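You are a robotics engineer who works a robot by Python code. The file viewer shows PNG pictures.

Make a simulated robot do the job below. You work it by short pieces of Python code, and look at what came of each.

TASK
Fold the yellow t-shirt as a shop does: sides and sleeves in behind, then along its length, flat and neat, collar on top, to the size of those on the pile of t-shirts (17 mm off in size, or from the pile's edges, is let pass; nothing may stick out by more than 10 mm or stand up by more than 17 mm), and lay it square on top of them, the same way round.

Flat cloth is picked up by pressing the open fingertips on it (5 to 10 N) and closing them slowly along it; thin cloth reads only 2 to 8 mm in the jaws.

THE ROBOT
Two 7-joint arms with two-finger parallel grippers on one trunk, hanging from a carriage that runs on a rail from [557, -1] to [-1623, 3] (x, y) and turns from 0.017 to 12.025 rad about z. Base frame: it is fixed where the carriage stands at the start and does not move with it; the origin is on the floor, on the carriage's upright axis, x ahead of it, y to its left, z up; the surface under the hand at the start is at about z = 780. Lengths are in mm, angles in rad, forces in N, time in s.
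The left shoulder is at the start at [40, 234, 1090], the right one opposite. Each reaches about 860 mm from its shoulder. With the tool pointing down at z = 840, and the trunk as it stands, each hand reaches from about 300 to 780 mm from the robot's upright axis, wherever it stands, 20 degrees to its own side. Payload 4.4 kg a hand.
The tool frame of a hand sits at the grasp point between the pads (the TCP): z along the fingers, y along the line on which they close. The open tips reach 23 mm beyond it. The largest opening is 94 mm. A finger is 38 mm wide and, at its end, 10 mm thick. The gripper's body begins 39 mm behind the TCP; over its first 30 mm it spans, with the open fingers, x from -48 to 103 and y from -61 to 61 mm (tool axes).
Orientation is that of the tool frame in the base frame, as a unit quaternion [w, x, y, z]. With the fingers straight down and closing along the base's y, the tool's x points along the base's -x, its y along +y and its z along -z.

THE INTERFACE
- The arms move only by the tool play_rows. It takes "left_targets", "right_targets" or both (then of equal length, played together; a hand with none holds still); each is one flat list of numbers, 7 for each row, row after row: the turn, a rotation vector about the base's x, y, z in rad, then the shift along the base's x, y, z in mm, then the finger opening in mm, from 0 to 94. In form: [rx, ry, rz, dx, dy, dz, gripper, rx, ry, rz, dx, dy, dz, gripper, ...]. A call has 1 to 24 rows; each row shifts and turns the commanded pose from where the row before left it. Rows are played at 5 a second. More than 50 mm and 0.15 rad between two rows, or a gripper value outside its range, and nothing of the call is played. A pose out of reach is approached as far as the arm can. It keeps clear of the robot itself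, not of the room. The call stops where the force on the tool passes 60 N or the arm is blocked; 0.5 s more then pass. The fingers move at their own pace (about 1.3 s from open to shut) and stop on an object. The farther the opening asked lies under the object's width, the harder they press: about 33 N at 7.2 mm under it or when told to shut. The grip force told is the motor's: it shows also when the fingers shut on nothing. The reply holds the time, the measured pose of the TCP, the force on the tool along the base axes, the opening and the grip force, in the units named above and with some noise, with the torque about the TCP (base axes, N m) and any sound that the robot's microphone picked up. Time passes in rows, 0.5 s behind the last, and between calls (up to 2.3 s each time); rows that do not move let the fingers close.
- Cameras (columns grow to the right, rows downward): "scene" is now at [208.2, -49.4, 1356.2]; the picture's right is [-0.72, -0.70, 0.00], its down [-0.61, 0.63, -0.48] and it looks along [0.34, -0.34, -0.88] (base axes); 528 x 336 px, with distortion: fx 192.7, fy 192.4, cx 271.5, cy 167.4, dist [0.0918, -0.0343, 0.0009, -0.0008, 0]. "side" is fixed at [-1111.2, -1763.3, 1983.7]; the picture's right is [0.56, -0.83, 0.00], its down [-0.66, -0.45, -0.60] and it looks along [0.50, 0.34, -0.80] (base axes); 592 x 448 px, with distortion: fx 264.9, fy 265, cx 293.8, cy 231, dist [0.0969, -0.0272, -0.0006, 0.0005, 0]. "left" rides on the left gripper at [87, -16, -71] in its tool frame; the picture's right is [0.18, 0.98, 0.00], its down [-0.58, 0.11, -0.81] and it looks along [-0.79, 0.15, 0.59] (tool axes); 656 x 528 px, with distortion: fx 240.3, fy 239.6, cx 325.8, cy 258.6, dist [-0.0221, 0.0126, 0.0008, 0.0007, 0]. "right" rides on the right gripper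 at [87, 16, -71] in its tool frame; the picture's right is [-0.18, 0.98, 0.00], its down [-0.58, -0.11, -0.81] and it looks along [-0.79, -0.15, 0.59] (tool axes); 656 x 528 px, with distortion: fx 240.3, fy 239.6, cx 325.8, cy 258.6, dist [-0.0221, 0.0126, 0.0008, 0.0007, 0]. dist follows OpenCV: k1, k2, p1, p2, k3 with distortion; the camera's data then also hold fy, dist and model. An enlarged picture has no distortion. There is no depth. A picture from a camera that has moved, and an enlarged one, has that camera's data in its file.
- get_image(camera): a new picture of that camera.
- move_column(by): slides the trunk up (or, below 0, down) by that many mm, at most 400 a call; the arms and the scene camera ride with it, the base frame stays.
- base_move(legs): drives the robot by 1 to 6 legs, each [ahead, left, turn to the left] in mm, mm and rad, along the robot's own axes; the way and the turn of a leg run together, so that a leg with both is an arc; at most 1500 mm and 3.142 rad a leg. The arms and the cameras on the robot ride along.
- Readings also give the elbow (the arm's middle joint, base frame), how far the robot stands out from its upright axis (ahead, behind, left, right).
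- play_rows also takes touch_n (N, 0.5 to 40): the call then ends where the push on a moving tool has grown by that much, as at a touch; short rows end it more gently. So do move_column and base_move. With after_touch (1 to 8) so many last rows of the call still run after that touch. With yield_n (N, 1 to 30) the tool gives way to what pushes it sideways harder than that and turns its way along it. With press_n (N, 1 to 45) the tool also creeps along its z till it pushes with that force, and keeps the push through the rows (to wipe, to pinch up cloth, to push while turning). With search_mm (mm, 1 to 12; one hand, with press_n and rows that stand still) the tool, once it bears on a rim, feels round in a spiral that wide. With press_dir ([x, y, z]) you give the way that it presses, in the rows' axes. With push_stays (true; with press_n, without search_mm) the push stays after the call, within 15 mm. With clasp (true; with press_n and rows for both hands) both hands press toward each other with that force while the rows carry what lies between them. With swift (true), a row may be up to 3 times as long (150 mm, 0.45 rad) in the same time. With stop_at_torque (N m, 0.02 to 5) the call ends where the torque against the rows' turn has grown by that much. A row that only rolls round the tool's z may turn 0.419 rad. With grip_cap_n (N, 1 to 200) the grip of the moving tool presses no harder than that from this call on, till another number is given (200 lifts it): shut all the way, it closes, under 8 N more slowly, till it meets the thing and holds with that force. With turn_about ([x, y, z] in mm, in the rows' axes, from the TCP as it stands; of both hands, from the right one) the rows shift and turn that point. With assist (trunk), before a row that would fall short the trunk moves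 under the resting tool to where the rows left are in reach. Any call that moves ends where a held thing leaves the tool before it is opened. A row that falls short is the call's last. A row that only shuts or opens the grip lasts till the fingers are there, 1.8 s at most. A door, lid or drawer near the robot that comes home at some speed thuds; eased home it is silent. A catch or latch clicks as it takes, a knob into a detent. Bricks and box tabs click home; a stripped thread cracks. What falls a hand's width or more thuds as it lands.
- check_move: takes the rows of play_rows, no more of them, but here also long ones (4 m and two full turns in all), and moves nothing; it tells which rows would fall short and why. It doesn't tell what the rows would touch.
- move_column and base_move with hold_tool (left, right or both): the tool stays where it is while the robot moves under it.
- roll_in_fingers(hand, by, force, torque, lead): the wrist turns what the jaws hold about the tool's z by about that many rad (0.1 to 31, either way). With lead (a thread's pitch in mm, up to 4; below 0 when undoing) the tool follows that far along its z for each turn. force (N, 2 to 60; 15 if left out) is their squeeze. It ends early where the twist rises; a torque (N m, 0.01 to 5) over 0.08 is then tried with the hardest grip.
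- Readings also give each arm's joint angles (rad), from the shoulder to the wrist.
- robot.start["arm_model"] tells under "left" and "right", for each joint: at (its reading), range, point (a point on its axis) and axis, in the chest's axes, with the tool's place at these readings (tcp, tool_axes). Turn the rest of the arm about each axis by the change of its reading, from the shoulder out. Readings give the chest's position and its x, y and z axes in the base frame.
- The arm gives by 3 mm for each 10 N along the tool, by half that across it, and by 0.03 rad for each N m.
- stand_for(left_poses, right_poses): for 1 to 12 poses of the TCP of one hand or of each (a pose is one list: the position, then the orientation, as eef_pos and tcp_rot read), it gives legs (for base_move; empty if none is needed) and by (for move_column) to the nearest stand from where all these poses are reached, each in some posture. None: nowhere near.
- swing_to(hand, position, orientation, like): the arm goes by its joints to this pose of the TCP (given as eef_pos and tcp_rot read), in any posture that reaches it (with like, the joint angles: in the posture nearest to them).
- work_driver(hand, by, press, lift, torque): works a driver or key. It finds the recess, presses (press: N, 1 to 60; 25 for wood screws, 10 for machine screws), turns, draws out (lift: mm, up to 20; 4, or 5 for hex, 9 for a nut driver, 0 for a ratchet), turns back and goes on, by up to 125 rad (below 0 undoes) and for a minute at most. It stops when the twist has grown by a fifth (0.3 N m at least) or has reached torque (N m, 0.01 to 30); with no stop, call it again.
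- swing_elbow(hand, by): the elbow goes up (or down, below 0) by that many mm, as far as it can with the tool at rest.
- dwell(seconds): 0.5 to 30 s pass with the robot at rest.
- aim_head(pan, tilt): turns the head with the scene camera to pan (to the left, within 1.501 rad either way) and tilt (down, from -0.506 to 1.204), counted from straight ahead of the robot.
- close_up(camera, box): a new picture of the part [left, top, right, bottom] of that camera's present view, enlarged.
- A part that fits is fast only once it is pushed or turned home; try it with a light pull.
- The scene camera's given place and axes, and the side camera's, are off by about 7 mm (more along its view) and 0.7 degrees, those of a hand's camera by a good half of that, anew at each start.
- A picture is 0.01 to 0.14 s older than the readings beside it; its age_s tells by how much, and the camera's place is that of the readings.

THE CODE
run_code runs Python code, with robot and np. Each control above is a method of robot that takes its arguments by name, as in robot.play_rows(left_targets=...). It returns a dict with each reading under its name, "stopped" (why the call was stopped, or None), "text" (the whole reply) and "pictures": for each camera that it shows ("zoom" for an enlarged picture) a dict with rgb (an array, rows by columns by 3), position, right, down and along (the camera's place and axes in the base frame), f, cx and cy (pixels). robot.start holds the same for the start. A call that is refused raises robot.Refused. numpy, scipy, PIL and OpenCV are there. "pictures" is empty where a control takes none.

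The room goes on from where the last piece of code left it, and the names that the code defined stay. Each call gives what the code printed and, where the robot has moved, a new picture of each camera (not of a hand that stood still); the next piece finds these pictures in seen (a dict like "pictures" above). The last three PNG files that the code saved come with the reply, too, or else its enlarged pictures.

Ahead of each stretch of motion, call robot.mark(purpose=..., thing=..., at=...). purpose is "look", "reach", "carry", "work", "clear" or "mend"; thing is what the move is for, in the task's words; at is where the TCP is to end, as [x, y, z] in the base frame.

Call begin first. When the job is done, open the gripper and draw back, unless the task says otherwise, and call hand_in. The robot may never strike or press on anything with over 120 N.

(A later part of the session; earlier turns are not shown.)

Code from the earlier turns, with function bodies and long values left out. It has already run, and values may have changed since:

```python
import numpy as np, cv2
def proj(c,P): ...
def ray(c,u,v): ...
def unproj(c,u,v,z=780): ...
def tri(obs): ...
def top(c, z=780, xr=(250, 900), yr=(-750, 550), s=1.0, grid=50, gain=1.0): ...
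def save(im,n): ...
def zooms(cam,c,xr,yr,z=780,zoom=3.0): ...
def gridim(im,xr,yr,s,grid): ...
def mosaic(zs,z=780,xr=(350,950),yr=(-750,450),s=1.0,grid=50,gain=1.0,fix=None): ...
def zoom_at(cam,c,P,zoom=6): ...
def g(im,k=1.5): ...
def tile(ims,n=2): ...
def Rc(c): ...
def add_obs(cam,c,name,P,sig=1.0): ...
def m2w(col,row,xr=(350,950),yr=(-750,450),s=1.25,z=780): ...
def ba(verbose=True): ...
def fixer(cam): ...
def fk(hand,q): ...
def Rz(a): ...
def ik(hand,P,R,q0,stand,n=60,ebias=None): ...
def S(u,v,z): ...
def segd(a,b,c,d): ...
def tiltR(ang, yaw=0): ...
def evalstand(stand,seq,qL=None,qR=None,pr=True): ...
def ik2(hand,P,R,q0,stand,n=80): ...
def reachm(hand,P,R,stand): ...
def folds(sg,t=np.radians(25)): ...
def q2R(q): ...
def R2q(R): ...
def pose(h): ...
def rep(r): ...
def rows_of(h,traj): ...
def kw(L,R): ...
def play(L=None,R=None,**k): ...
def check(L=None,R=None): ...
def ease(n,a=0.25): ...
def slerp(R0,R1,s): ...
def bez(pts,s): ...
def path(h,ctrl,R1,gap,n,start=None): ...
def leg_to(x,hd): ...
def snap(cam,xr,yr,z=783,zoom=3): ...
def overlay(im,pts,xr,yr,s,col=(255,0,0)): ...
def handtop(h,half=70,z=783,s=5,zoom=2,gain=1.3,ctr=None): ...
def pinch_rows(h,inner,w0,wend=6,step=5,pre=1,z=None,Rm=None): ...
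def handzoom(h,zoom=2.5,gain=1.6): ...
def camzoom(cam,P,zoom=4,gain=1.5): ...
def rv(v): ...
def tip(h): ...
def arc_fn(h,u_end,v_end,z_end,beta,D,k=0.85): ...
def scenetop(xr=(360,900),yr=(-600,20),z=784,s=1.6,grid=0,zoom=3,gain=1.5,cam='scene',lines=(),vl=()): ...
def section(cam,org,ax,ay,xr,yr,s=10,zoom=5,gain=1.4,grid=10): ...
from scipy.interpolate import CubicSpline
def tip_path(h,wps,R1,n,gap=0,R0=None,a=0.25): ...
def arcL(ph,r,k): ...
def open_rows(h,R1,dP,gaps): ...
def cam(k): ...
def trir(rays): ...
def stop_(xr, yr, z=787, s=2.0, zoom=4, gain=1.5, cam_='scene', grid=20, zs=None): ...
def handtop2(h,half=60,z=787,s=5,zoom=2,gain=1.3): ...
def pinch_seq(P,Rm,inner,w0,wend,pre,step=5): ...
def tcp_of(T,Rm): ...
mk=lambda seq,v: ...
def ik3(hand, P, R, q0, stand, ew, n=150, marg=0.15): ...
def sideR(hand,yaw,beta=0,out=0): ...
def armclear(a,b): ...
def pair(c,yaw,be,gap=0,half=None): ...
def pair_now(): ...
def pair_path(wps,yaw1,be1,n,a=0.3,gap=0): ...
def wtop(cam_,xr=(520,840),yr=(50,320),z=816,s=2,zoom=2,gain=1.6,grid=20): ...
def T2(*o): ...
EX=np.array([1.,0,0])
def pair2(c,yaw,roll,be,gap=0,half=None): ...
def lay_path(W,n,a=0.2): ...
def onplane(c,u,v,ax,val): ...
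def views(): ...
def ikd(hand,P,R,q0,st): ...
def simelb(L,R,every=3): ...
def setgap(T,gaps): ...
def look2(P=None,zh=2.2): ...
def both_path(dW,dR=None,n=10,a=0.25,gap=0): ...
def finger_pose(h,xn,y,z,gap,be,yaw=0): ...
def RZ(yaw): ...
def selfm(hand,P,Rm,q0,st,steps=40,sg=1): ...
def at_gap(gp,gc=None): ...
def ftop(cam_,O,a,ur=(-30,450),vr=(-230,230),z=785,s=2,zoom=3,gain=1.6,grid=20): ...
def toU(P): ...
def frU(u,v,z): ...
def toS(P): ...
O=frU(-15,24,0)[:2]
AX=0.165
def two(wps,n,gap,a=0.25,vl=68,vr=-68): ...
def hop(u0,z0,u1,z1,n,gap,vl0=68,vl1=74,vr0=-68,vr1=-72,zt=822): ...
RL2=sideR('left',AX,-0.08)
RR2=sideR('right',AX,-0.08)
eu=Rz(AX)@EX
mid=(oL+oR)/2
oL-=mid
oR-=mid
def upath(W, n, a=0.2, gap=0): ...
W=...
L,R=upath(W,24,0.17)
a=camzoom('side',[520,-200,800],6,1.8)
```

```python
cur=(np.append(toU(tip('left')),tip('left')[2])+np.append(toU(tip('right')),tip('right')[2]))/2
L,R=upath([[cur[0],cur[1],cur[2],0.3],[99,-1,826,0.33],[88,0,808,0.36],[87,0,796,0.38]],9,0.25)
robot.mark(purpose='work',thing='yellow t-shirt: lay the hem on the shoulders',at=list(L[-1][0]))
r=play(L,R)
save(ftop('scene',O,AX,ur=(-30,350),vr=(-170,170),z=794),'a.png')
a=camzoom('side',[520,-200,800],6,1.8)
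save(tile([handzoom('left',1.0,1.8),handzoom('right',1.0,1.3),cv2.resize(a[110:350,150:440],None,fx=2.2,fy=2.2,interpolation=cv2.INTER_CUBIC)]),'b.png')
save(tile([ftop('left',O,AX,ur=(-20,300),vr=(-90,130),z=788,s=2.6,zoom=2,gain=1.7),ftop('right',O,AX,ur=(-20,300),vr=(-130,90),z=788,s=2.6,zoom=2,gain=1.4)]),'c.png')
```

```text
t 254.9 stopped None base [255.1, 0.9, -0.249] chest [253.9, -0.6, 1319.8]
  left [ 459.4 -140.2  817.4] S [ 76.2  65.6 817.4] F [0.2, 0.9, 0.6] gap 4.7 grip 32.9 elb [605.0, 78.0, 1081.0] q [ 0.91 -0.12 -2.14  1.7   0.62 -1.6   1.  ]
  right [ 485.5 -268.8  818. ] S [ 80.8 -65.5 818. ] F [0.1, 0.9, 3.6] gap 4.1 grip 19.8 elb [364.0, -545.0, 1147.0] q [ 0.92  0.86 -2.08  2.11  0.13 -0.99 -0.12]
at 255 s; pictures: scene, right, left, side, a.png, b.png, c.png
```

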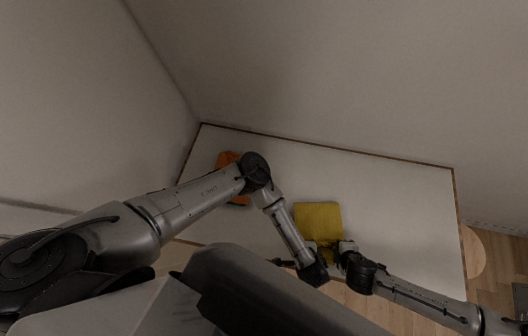

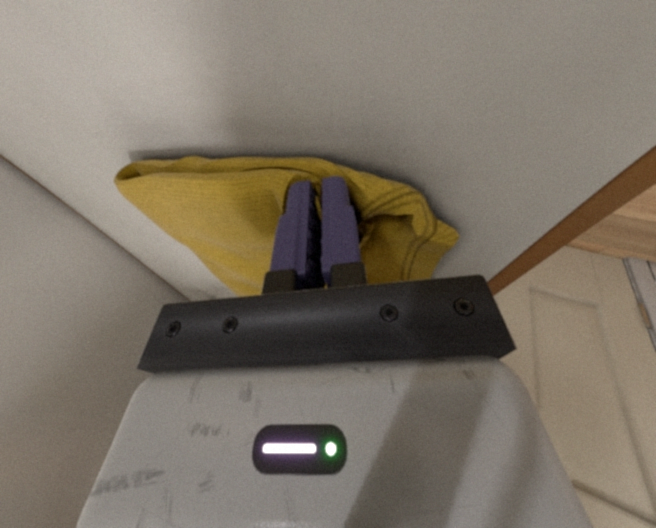

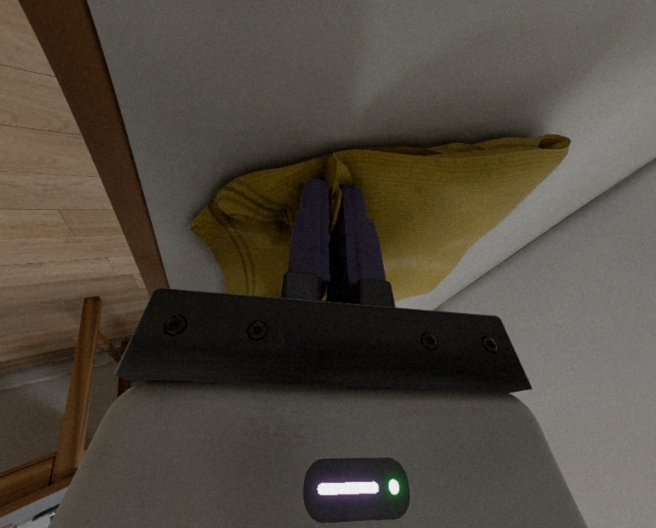

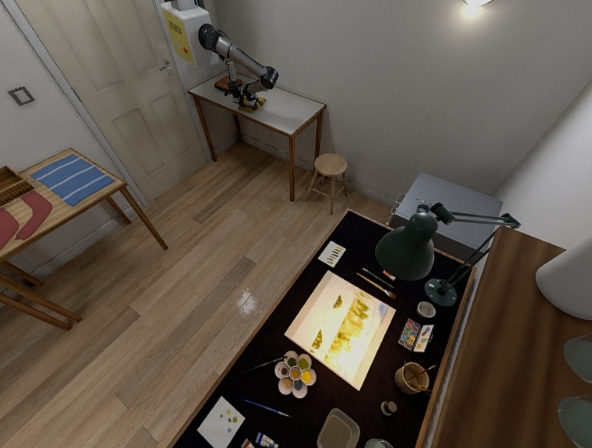

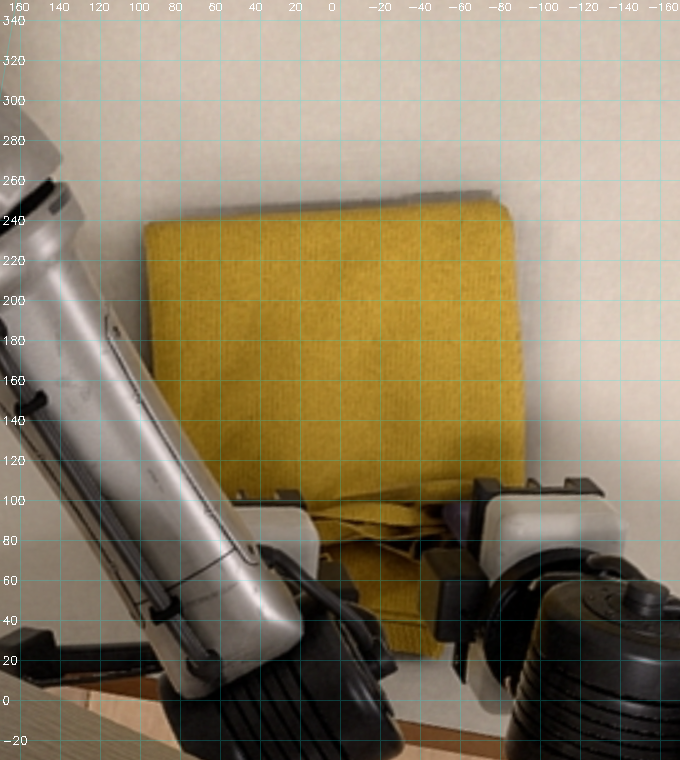

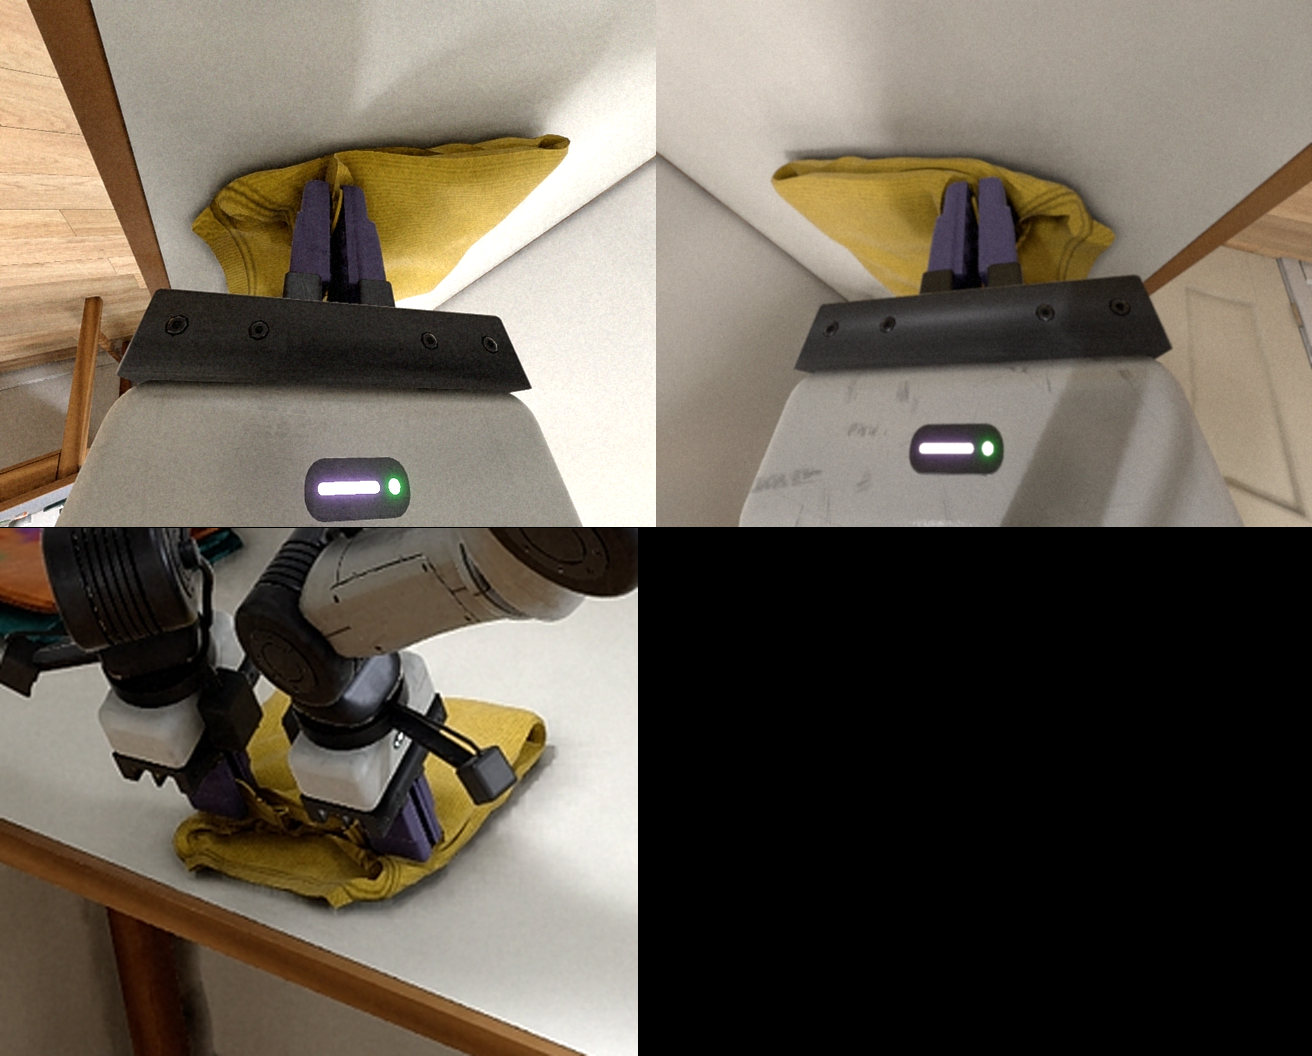

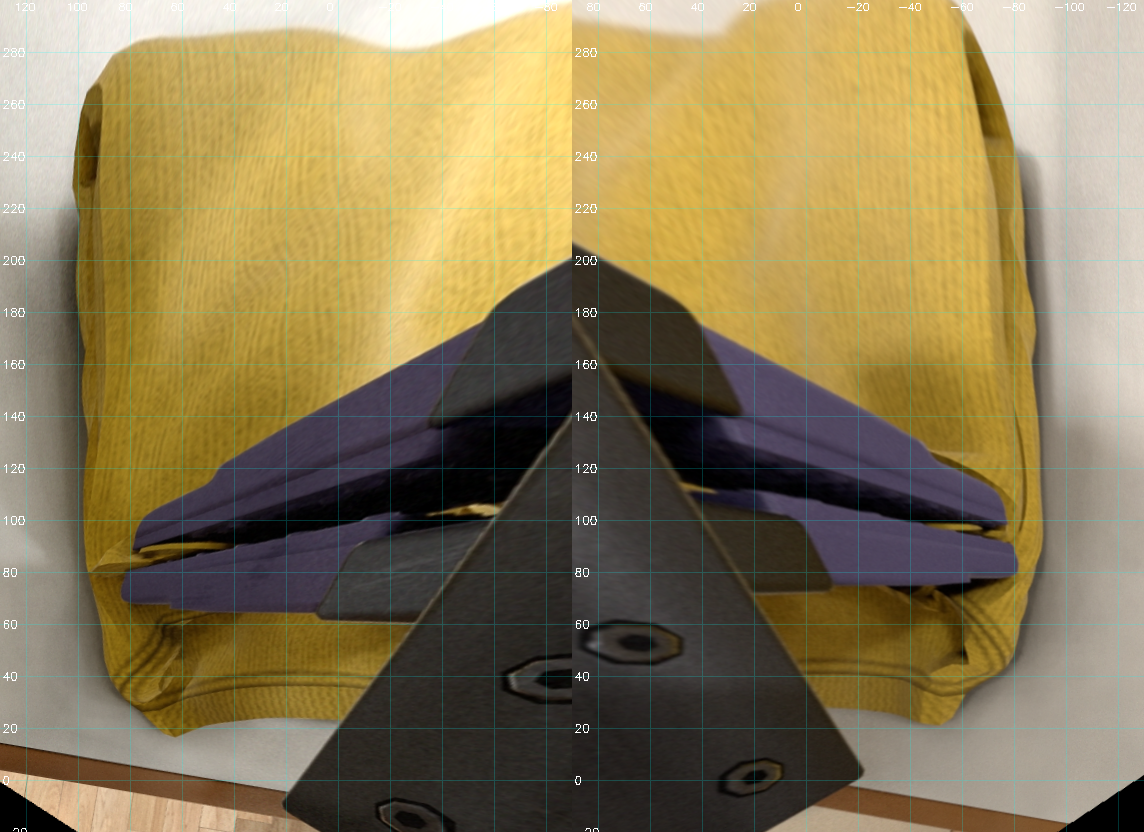

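```python
eu=Rz(AX)@EX
tl,tr=tip('left'),tip('right'); Rl,Rr=pose('left')[1],pose('right')[1]
L=tip_path('left',[tl-eu*1.5+[0,0,9],tl-eu*3+[0,0,1]],Rl,5,gap=0)
R=tip_path('right',[tr-eu*5+[0,0,12],tr-eu*9+[0,0,1]],Rr,5,gap=0)
def rel(T,Rm_,gaps):
    d=Rm_[:,1]*np.sign(Rm_[:,1]@(-eu)); d=d*[1,1,0]
    return [(tcp_of(T+d*(gp-5)/2*0.6+[0,0,(gp-5)*0.19],Rm_),Rm_,gp) for gp in gaps]
gaps=[14,24,34,44,46,46]
L+=rel(tl-eu*3+[0,0,1],Rl,gaps); R+=rel(tr-eu*9+[0,0,1],Rr,gaps)
robot.mark(purpose='work',thing='yellow t-shirt: square and release the hem',at=list(R[-1][0]))
r=play(L,R)
a=camzoom('side',[520,-200,800],6,1.8)
save(tile([handzoom('left',1.6,1.8),handzoom('right',1.6,1.3),cv2.resize(a[110:350,150:440],None,fx=2.2,fy=2.2,interpolation=cv2.INTER_CUBIC),camzoom('scene',[520,-200,800],4,1.6)]),'b.png')
```

```text
t 257.3 stopped None base [255.1, 0.9, -0.249] chest [253.9, -0.5, 1318.8]
  left [ 445.2 -142.4  826.6] S [ 61.8  65.8 826.6] F [1.6, 0.8, -0.7] gap 45.9 grip 0.0 elb [602.0, 70.0, 1081.0] q [ 0.91 -0.14 -2.14  1.72  0.63 -1.64  1.03]
  right [ 465.  -272.4  826.7] S [ 60.  -65.7 826.7] F [0.6, 0.4, 2.9] gap 46.1 grip 0.1 elb [351.0, -553.0, 1152.0] q [ 0.92  0.9  -2.11  2.17  0.08 -1.01 -0.1 ]
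at 257 s; pictures: scene, right, left, side, b.png
```

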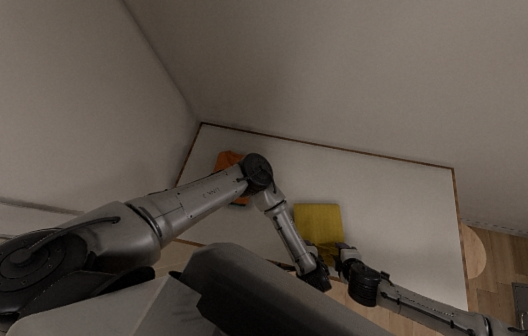

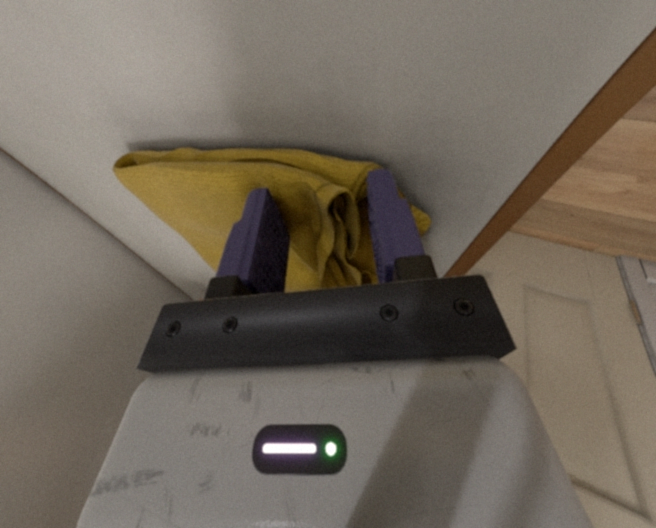

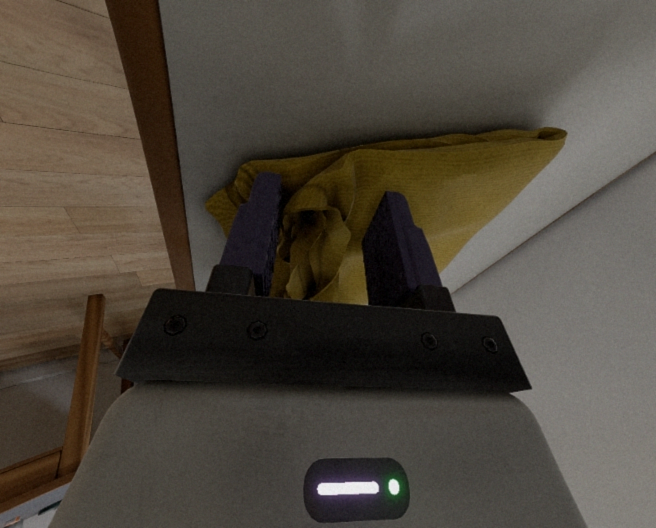

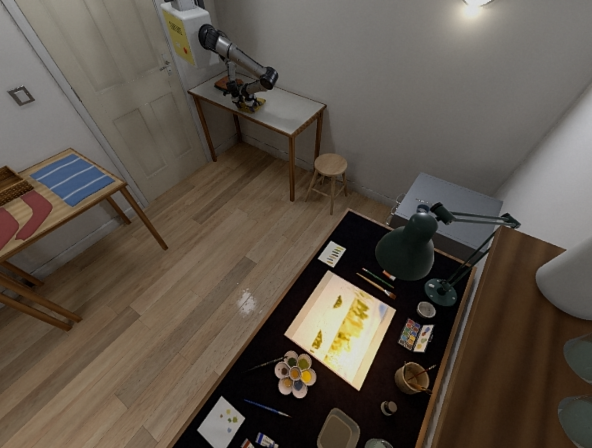

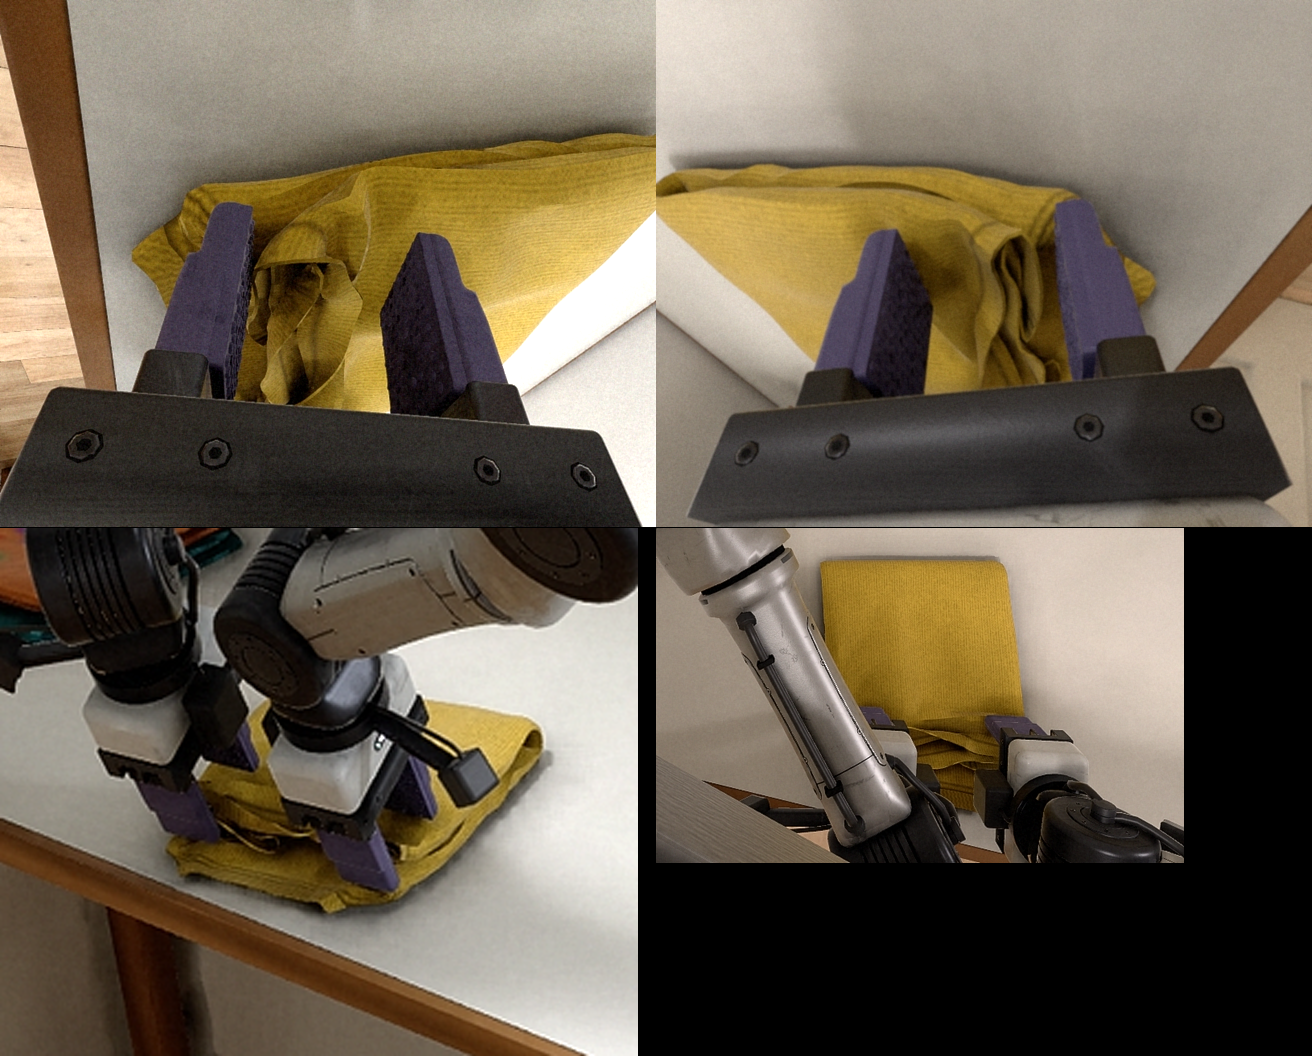

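```python
RLs=sideR('left',AX+0.03); RRs=sideR('right',AX+0.03)
L=tip_path('left',[tip('left')+[-3,0,30],frU(110,70,856),frU(200,78,836)],RLs,13,gap=46)
R=tip_path('right',[tip('right')+[-3,0,30],frU(110,-66,856),frU(206,-68,836)],RRs,13,gap=46)
check(L,R)
robot.mark(purpose='reach',thing='yellow t-shirt: cross fold',at=list(L[-1][0]))
r=play(L,R)
save(ftop('scene',O,AX,ur=(-30,300),vr=(-150,150),z=794,s=3),'a.png')
a=camzoom('side',[520,-200,800],6,1.8)
save(tile([handzoom('left',1.0,1.8),handzoom('right',1.0,1.3),cv2.resize(a[110:350,150:440],None,fx=2.2,fy=2.2,interpolation=cv2.INTER_CUBIC)]),'b.png')
save(tile([ftop('left',O,AX,ur=(-20,300),vr=(-90,130),z=790,s=2.6,zoom=2,gain=1.7),ftop('right',O,AX,ur=(-20,300),vr=(-130,90),z=790,s=2.6,zoom=2,gain=1.4)]),'c.png')
```

```text
left_targets 13 max step 21.9 0.037
right_targets 13 max step 23.0 0.037
every row is in reach
t 260.4 stopped None base [255.1, 0.9, -0.249] chest [253.8, -0.5, 1318.8]
  left [ 580.5 -107.8  858.7] S [201.   77.7 858.7] F [1.3, 0.9, 0.3] gap 45.9 grip 0.0 elb [674.0, 186.0, 1130.0] q [ 1.06  0.21 -1.9   1.75  0.99 -1.28  0.59]
  right [ 608.8 -250.6  859.2] S [205.4 -67.8 859.2] F [0.3, -0.4, 1.4] gap 46.1 grip 0.1 elb [481.0, -494.0, 1198.0] q [ 1.23  0.6  -2.04  1.83  1.07 -1.04 -0.57]
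at 260 s; pictures: scene, right, left, side, a.png, b.png, c.png
```

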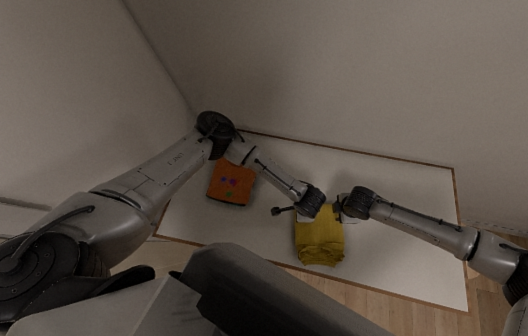

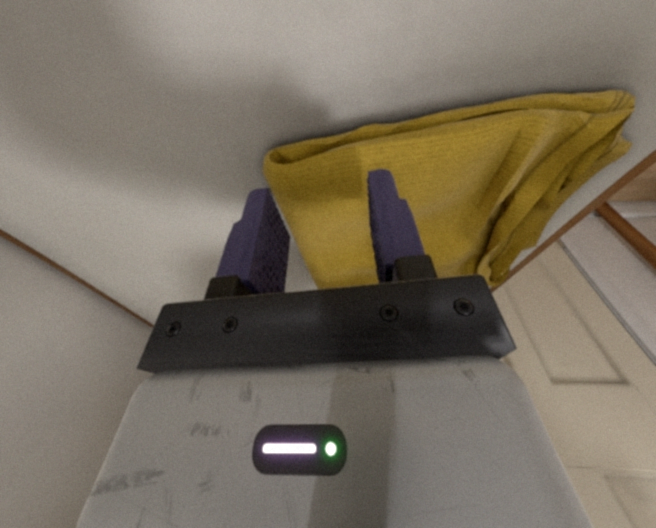

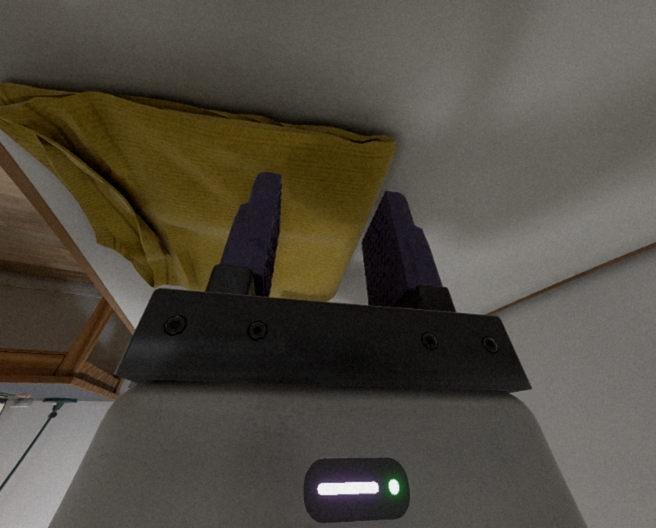

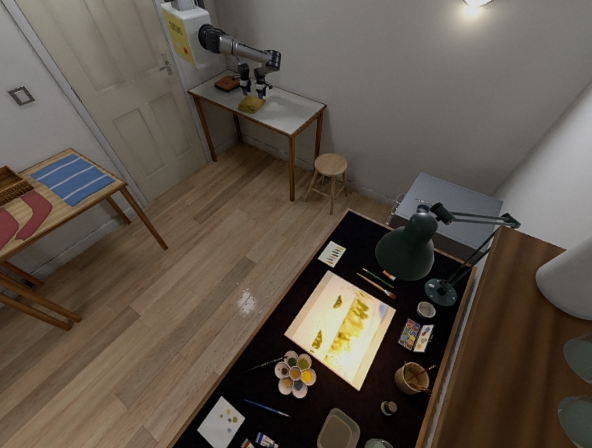

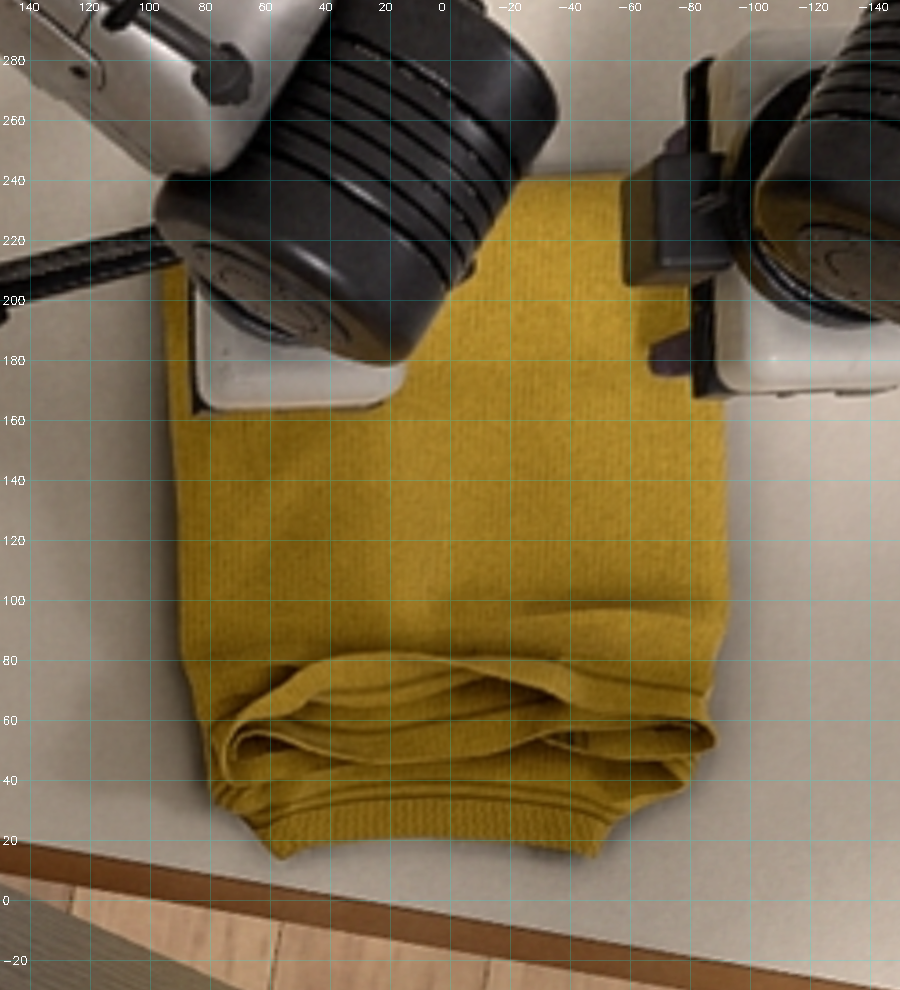

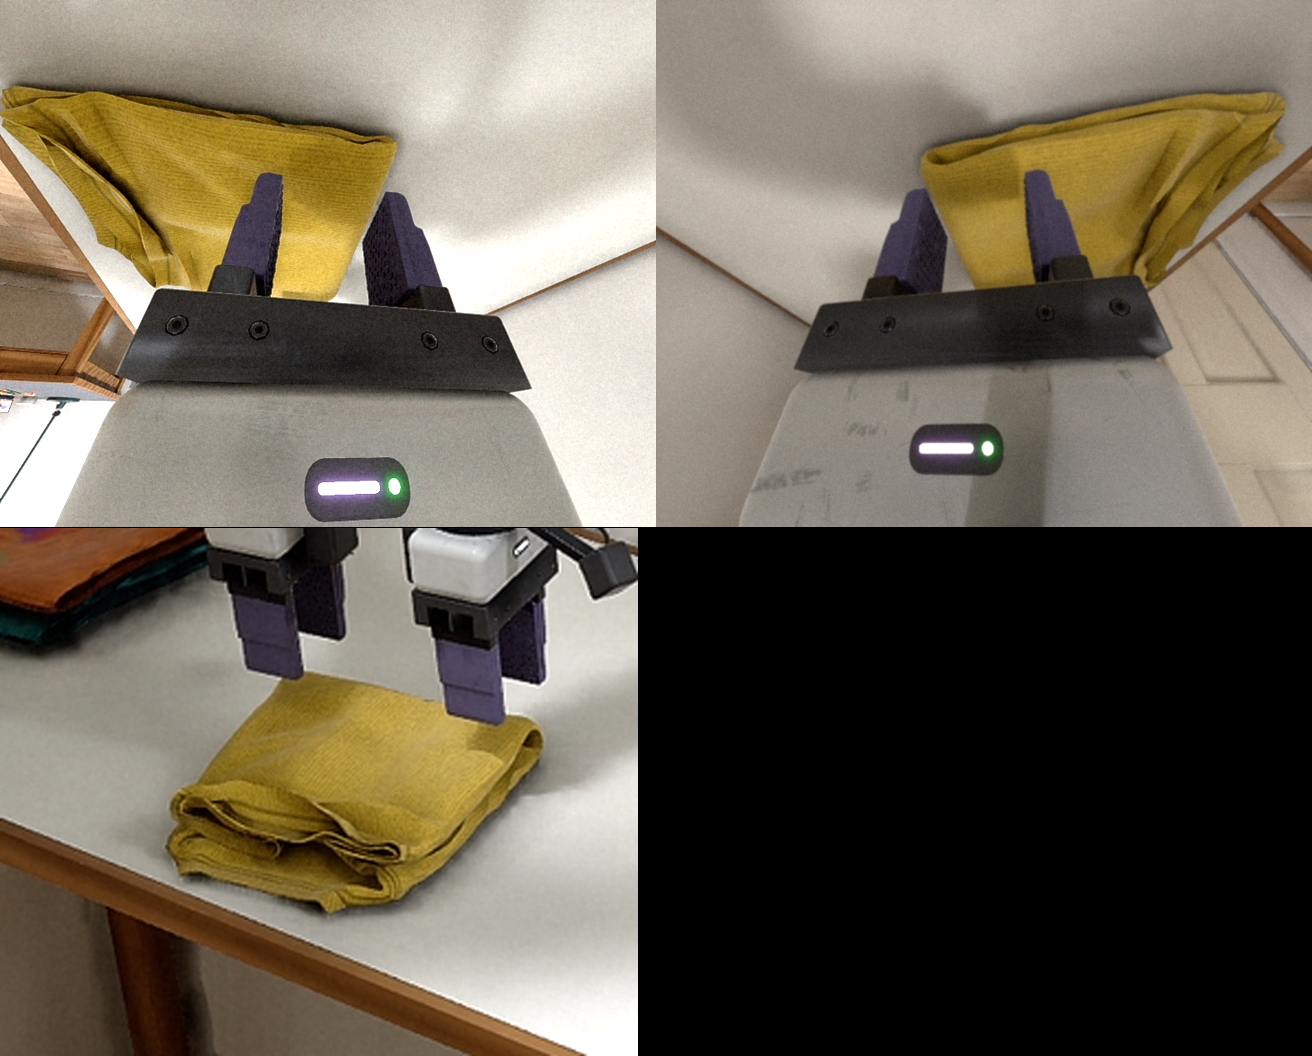

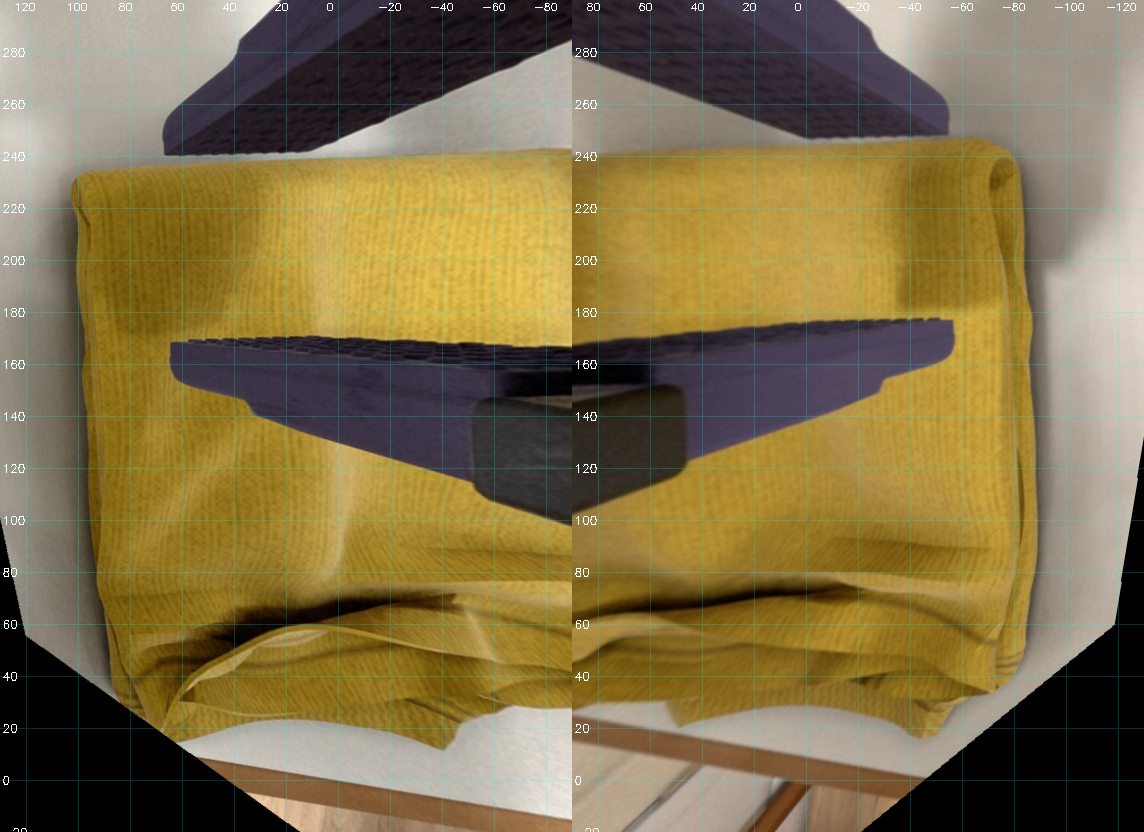

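```python
L=tip_path('left',[frU(202,81,788.3)],RLs,6,gap=46); R=tip_path('right',[frU(209,-66,788.8)],RRs,6,gap=46)
L+=[L[-1]]*3;R+=[R[-1]]*3
robot.mark(purpose='work',thing='yellow t-shirt: press the cross fold',at=list(L[-1][0]))
r=play(L,R)
a=camzoom('side',[520,-200,800],6,1.8)
save(tile([handzoom('left',1.2,1.8),handzoom('right',1.2,1.3),cv2.resize(a[110:350,150:440],None,fx=2.2,fy=2.2,interpolation=cv2.INTER_CUBIC)]),'b.png')
save(ftop('scene',O,AX,ur=(-30,300),vr=(-150,150),z=790,s=3),'a.png')
```

```text
t 262.4 stopped None base [255.1, 0.9, -0.249] chest [254.0, -0.6, 1319.2]
  left [ 580.4 -104.5  812.4] S [201.4  80.9 812.4] F [-1.1, -0.4, 3.4] gap 45.7 grip 0.1 elb [659.0, 184.0, 1106.0] q [ 0.99  0.2  -1.92  1.64  0.92 -1.22  0.55]
  right [ 613.  -248.1  813.1] S [210.  -66.1 813.1] F [-1.7, -0.6, 7.5] gap 45.9 grip 0.2 elb [486.0, -475.0, 1172.0] q [ 1.16  0.54 -2.06  1.69  1.05 -0.97 -0.6 ]
at 263 s; pictures: scene, right, left, side, b.png, a.png
```

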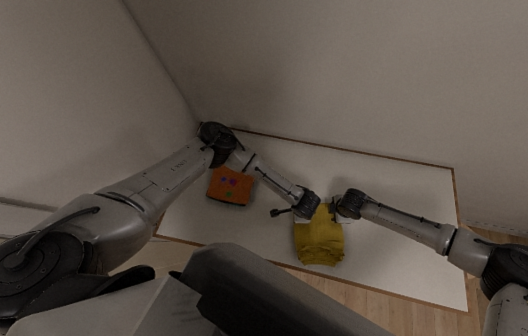

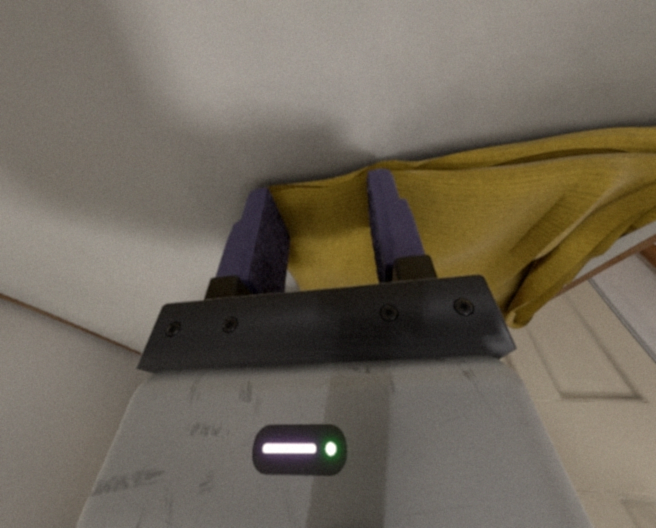

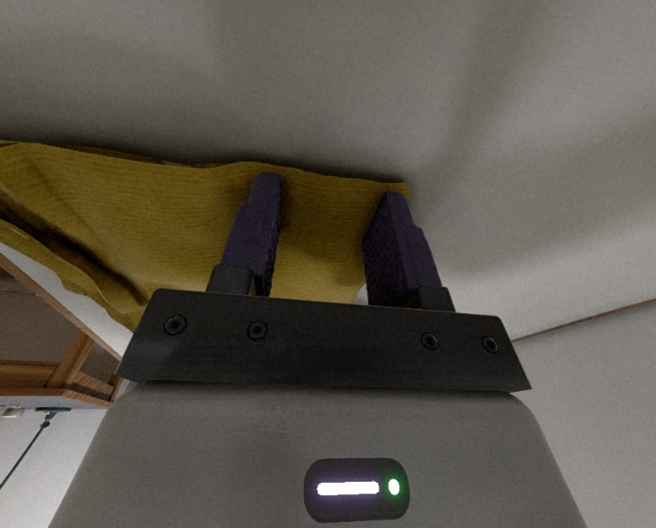

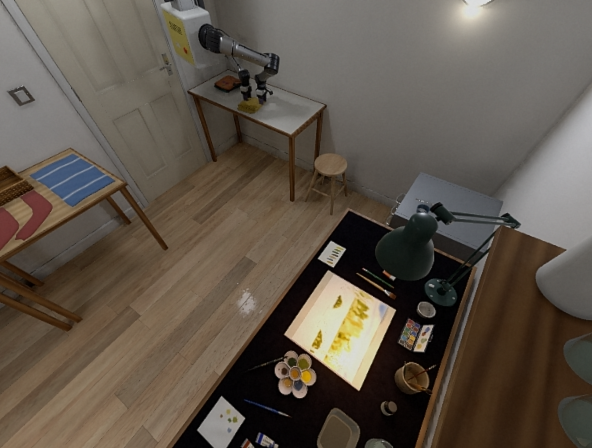

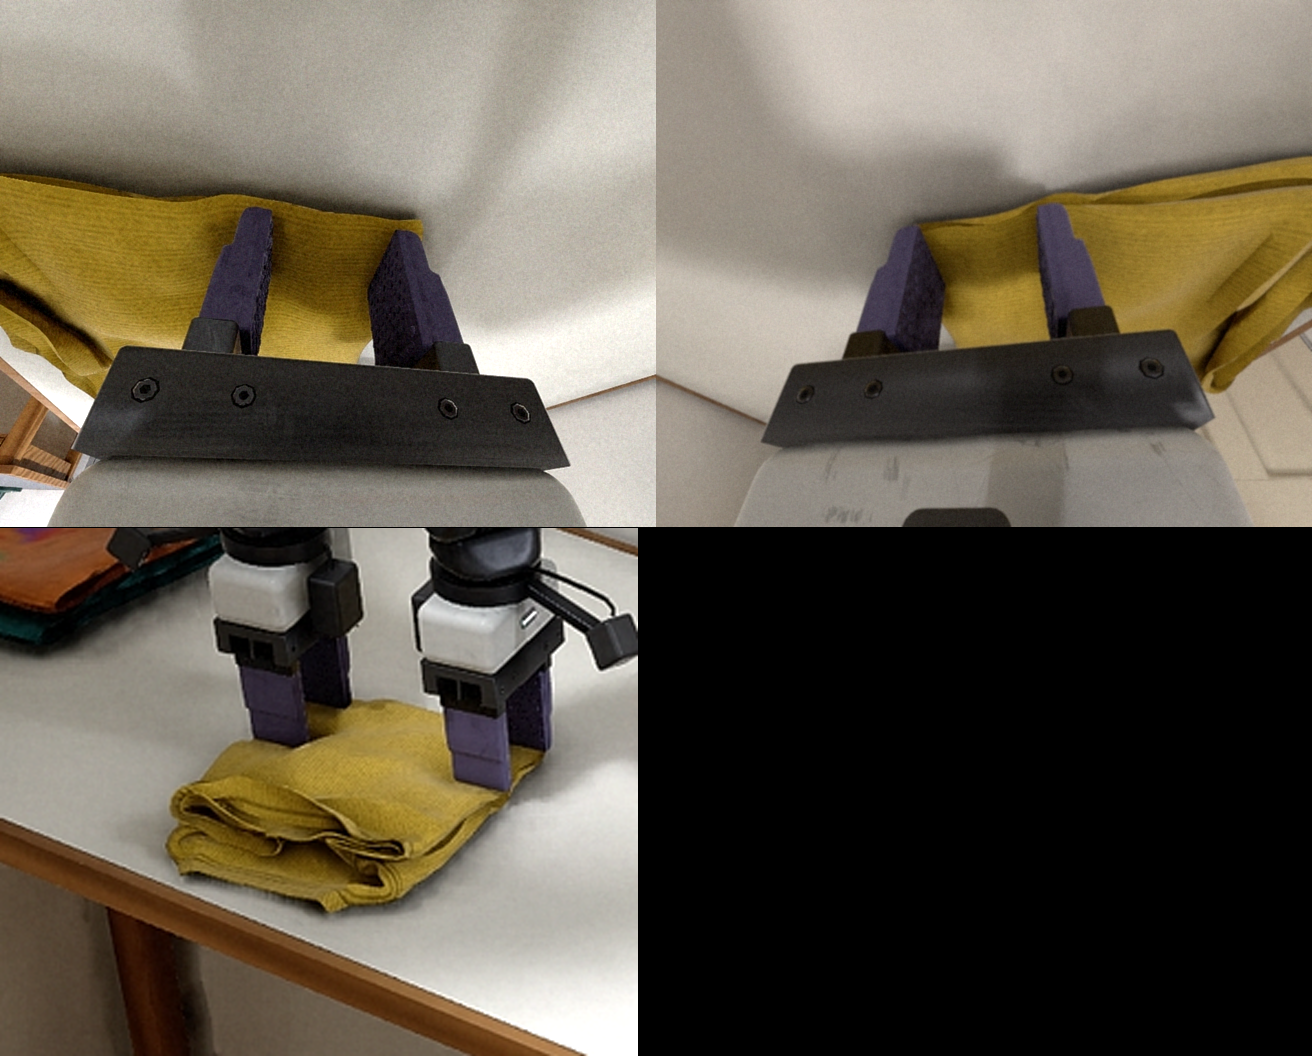

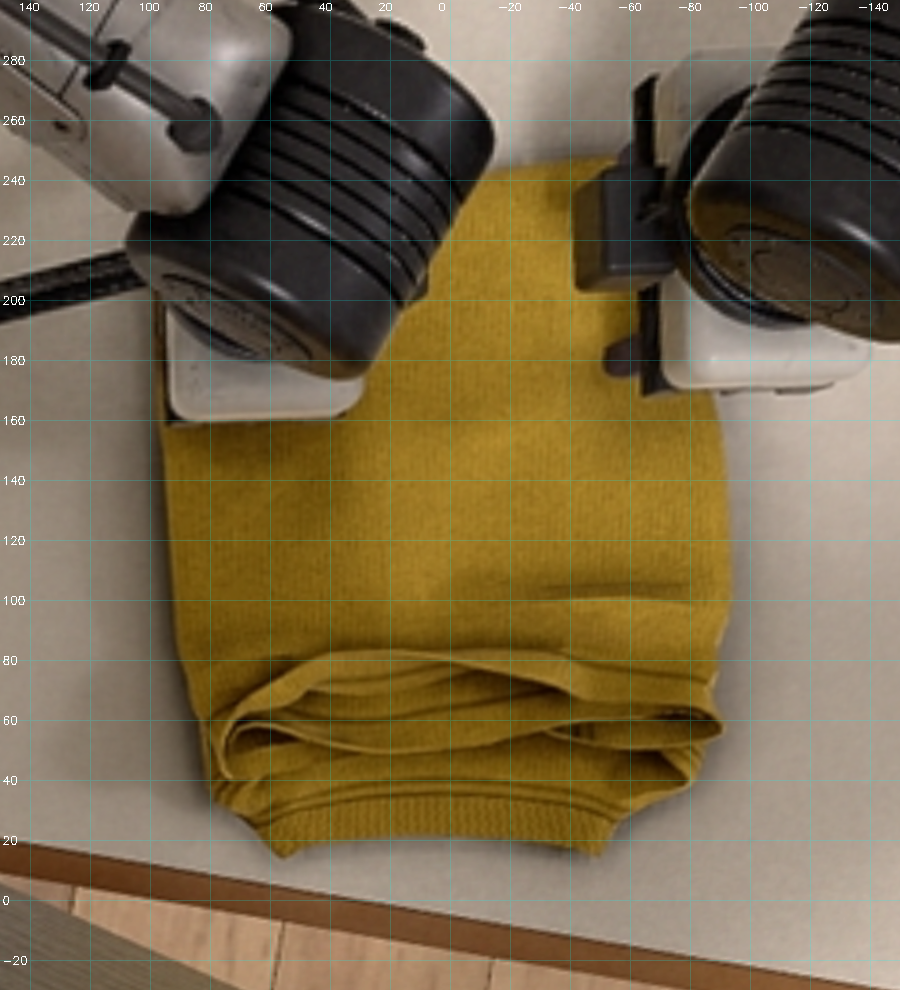

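```python
AY=AX+0.035
def farpose(h,Pf,gap,be,gc=None):
    Rm_=sideR(h,AY,be); d=Rz(AY)@np.array([np.cos(be),0,np.sin(be)])
    return (tcp_of(np.asarray(Pf)-d*gap/2,Rm_),Rm_,gap if gc is None else gc)
hl=farpose('left',frU(69,84,836),49,0.17); hr=farpose('right',frU(75,-74,836),49,0.17)
tipof=lambda p:p[0]+p[1]@[0,0,23]
L=[(pose('left')[0],pose('left')[1],46)]*4+tip_path('left',[frU(198,81,818),frU(130,83,848),tipof(hl)],hl[1],13,gap=49)
R=[(pose('right')[0],pose('right')[1],46)]*4+tip_path('right',[frU(206,-67,818),frU(136,-71,848),tipof(hr)],hr[1],13,gap=49)
check(L,R); simelb(L,R,9)
robot.mark(purpose='reach',thing='yellow t-shirt: shoulder corners',at=list(hl[0]))
r=play(L,R)
save(ftop('scene',O,AX,ur=(-30,300),vr=(-150,150),z=792,s=3),'a.png')
a=camzoom('side',[520,-200,800],6,1.8)
save(tile([handzoom('left',1.2,1.8),handzoom('right',1.2,1.3),cv2.resize(a[110:350,150:440],None,fx=2.2,fy=2.2,interpolation=cv2.INTER_CUBIC)]),'b.png')
save(tile([ftop('left',O,AX,ur=(-20,300),vr=(-90,130),z=786,s=2.6,zoom=2,gain=1.7),ftop('right',O,AX,ur=(-20,300),vr=(-130,90),z=786,s=2.6,zoom=2,gain=1.4)]),'c.png')
```

```text
left_targets 17 max step 22.7 0.016
right_targets 17 max step 23.1 0.017
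every row is in reach
8 0 0 [ 667.  177. 1120.] [ 468. -504. 1195.] [ 1.04  0.18 -1.92  1.79  0.89 -1.34  0.68] [ 1.22  0.64 -2.06  1.89  0.95 -1.01 -0.5 ]
16 0 0 [ 612.  102. 1075.] [ 367. -562. 1184.] [ 0.89 -0.05 -2.03  1.87  0.71 -1.59  1.02] [ 1.07  0.92 -2.16  2.24  0.43 -1.05 -0.26]
t 266.9 stopped None base [255.1, 0.9, -0.249] chest [254.0, -0.5, 1318.6]
  left [ 421.8 -129.   853.9] S [ 40.9  82.8 853.9] F [1.0, -0.7, 0.4] gap 48.8 grip 0.0 elb [613.0, 102.0, 1075.0] q [ 0.9  -0.05 -2.04  1.87  0.71 -1.59  1.02]
  right [ 453.1 -283.4  853.2] S [ 46.5 -74.6 853.2] F [0.4, -0.1, 0.9] gap 49.0 grip 0.0 elb [366.0, -562.0, 1182.0] q [ 1.06  0.92 -2.15  2.24  0.43 -1.05 -0.27]
at 267 s; pictures: scene, right, left, side, a.png, b.png, c.png
```

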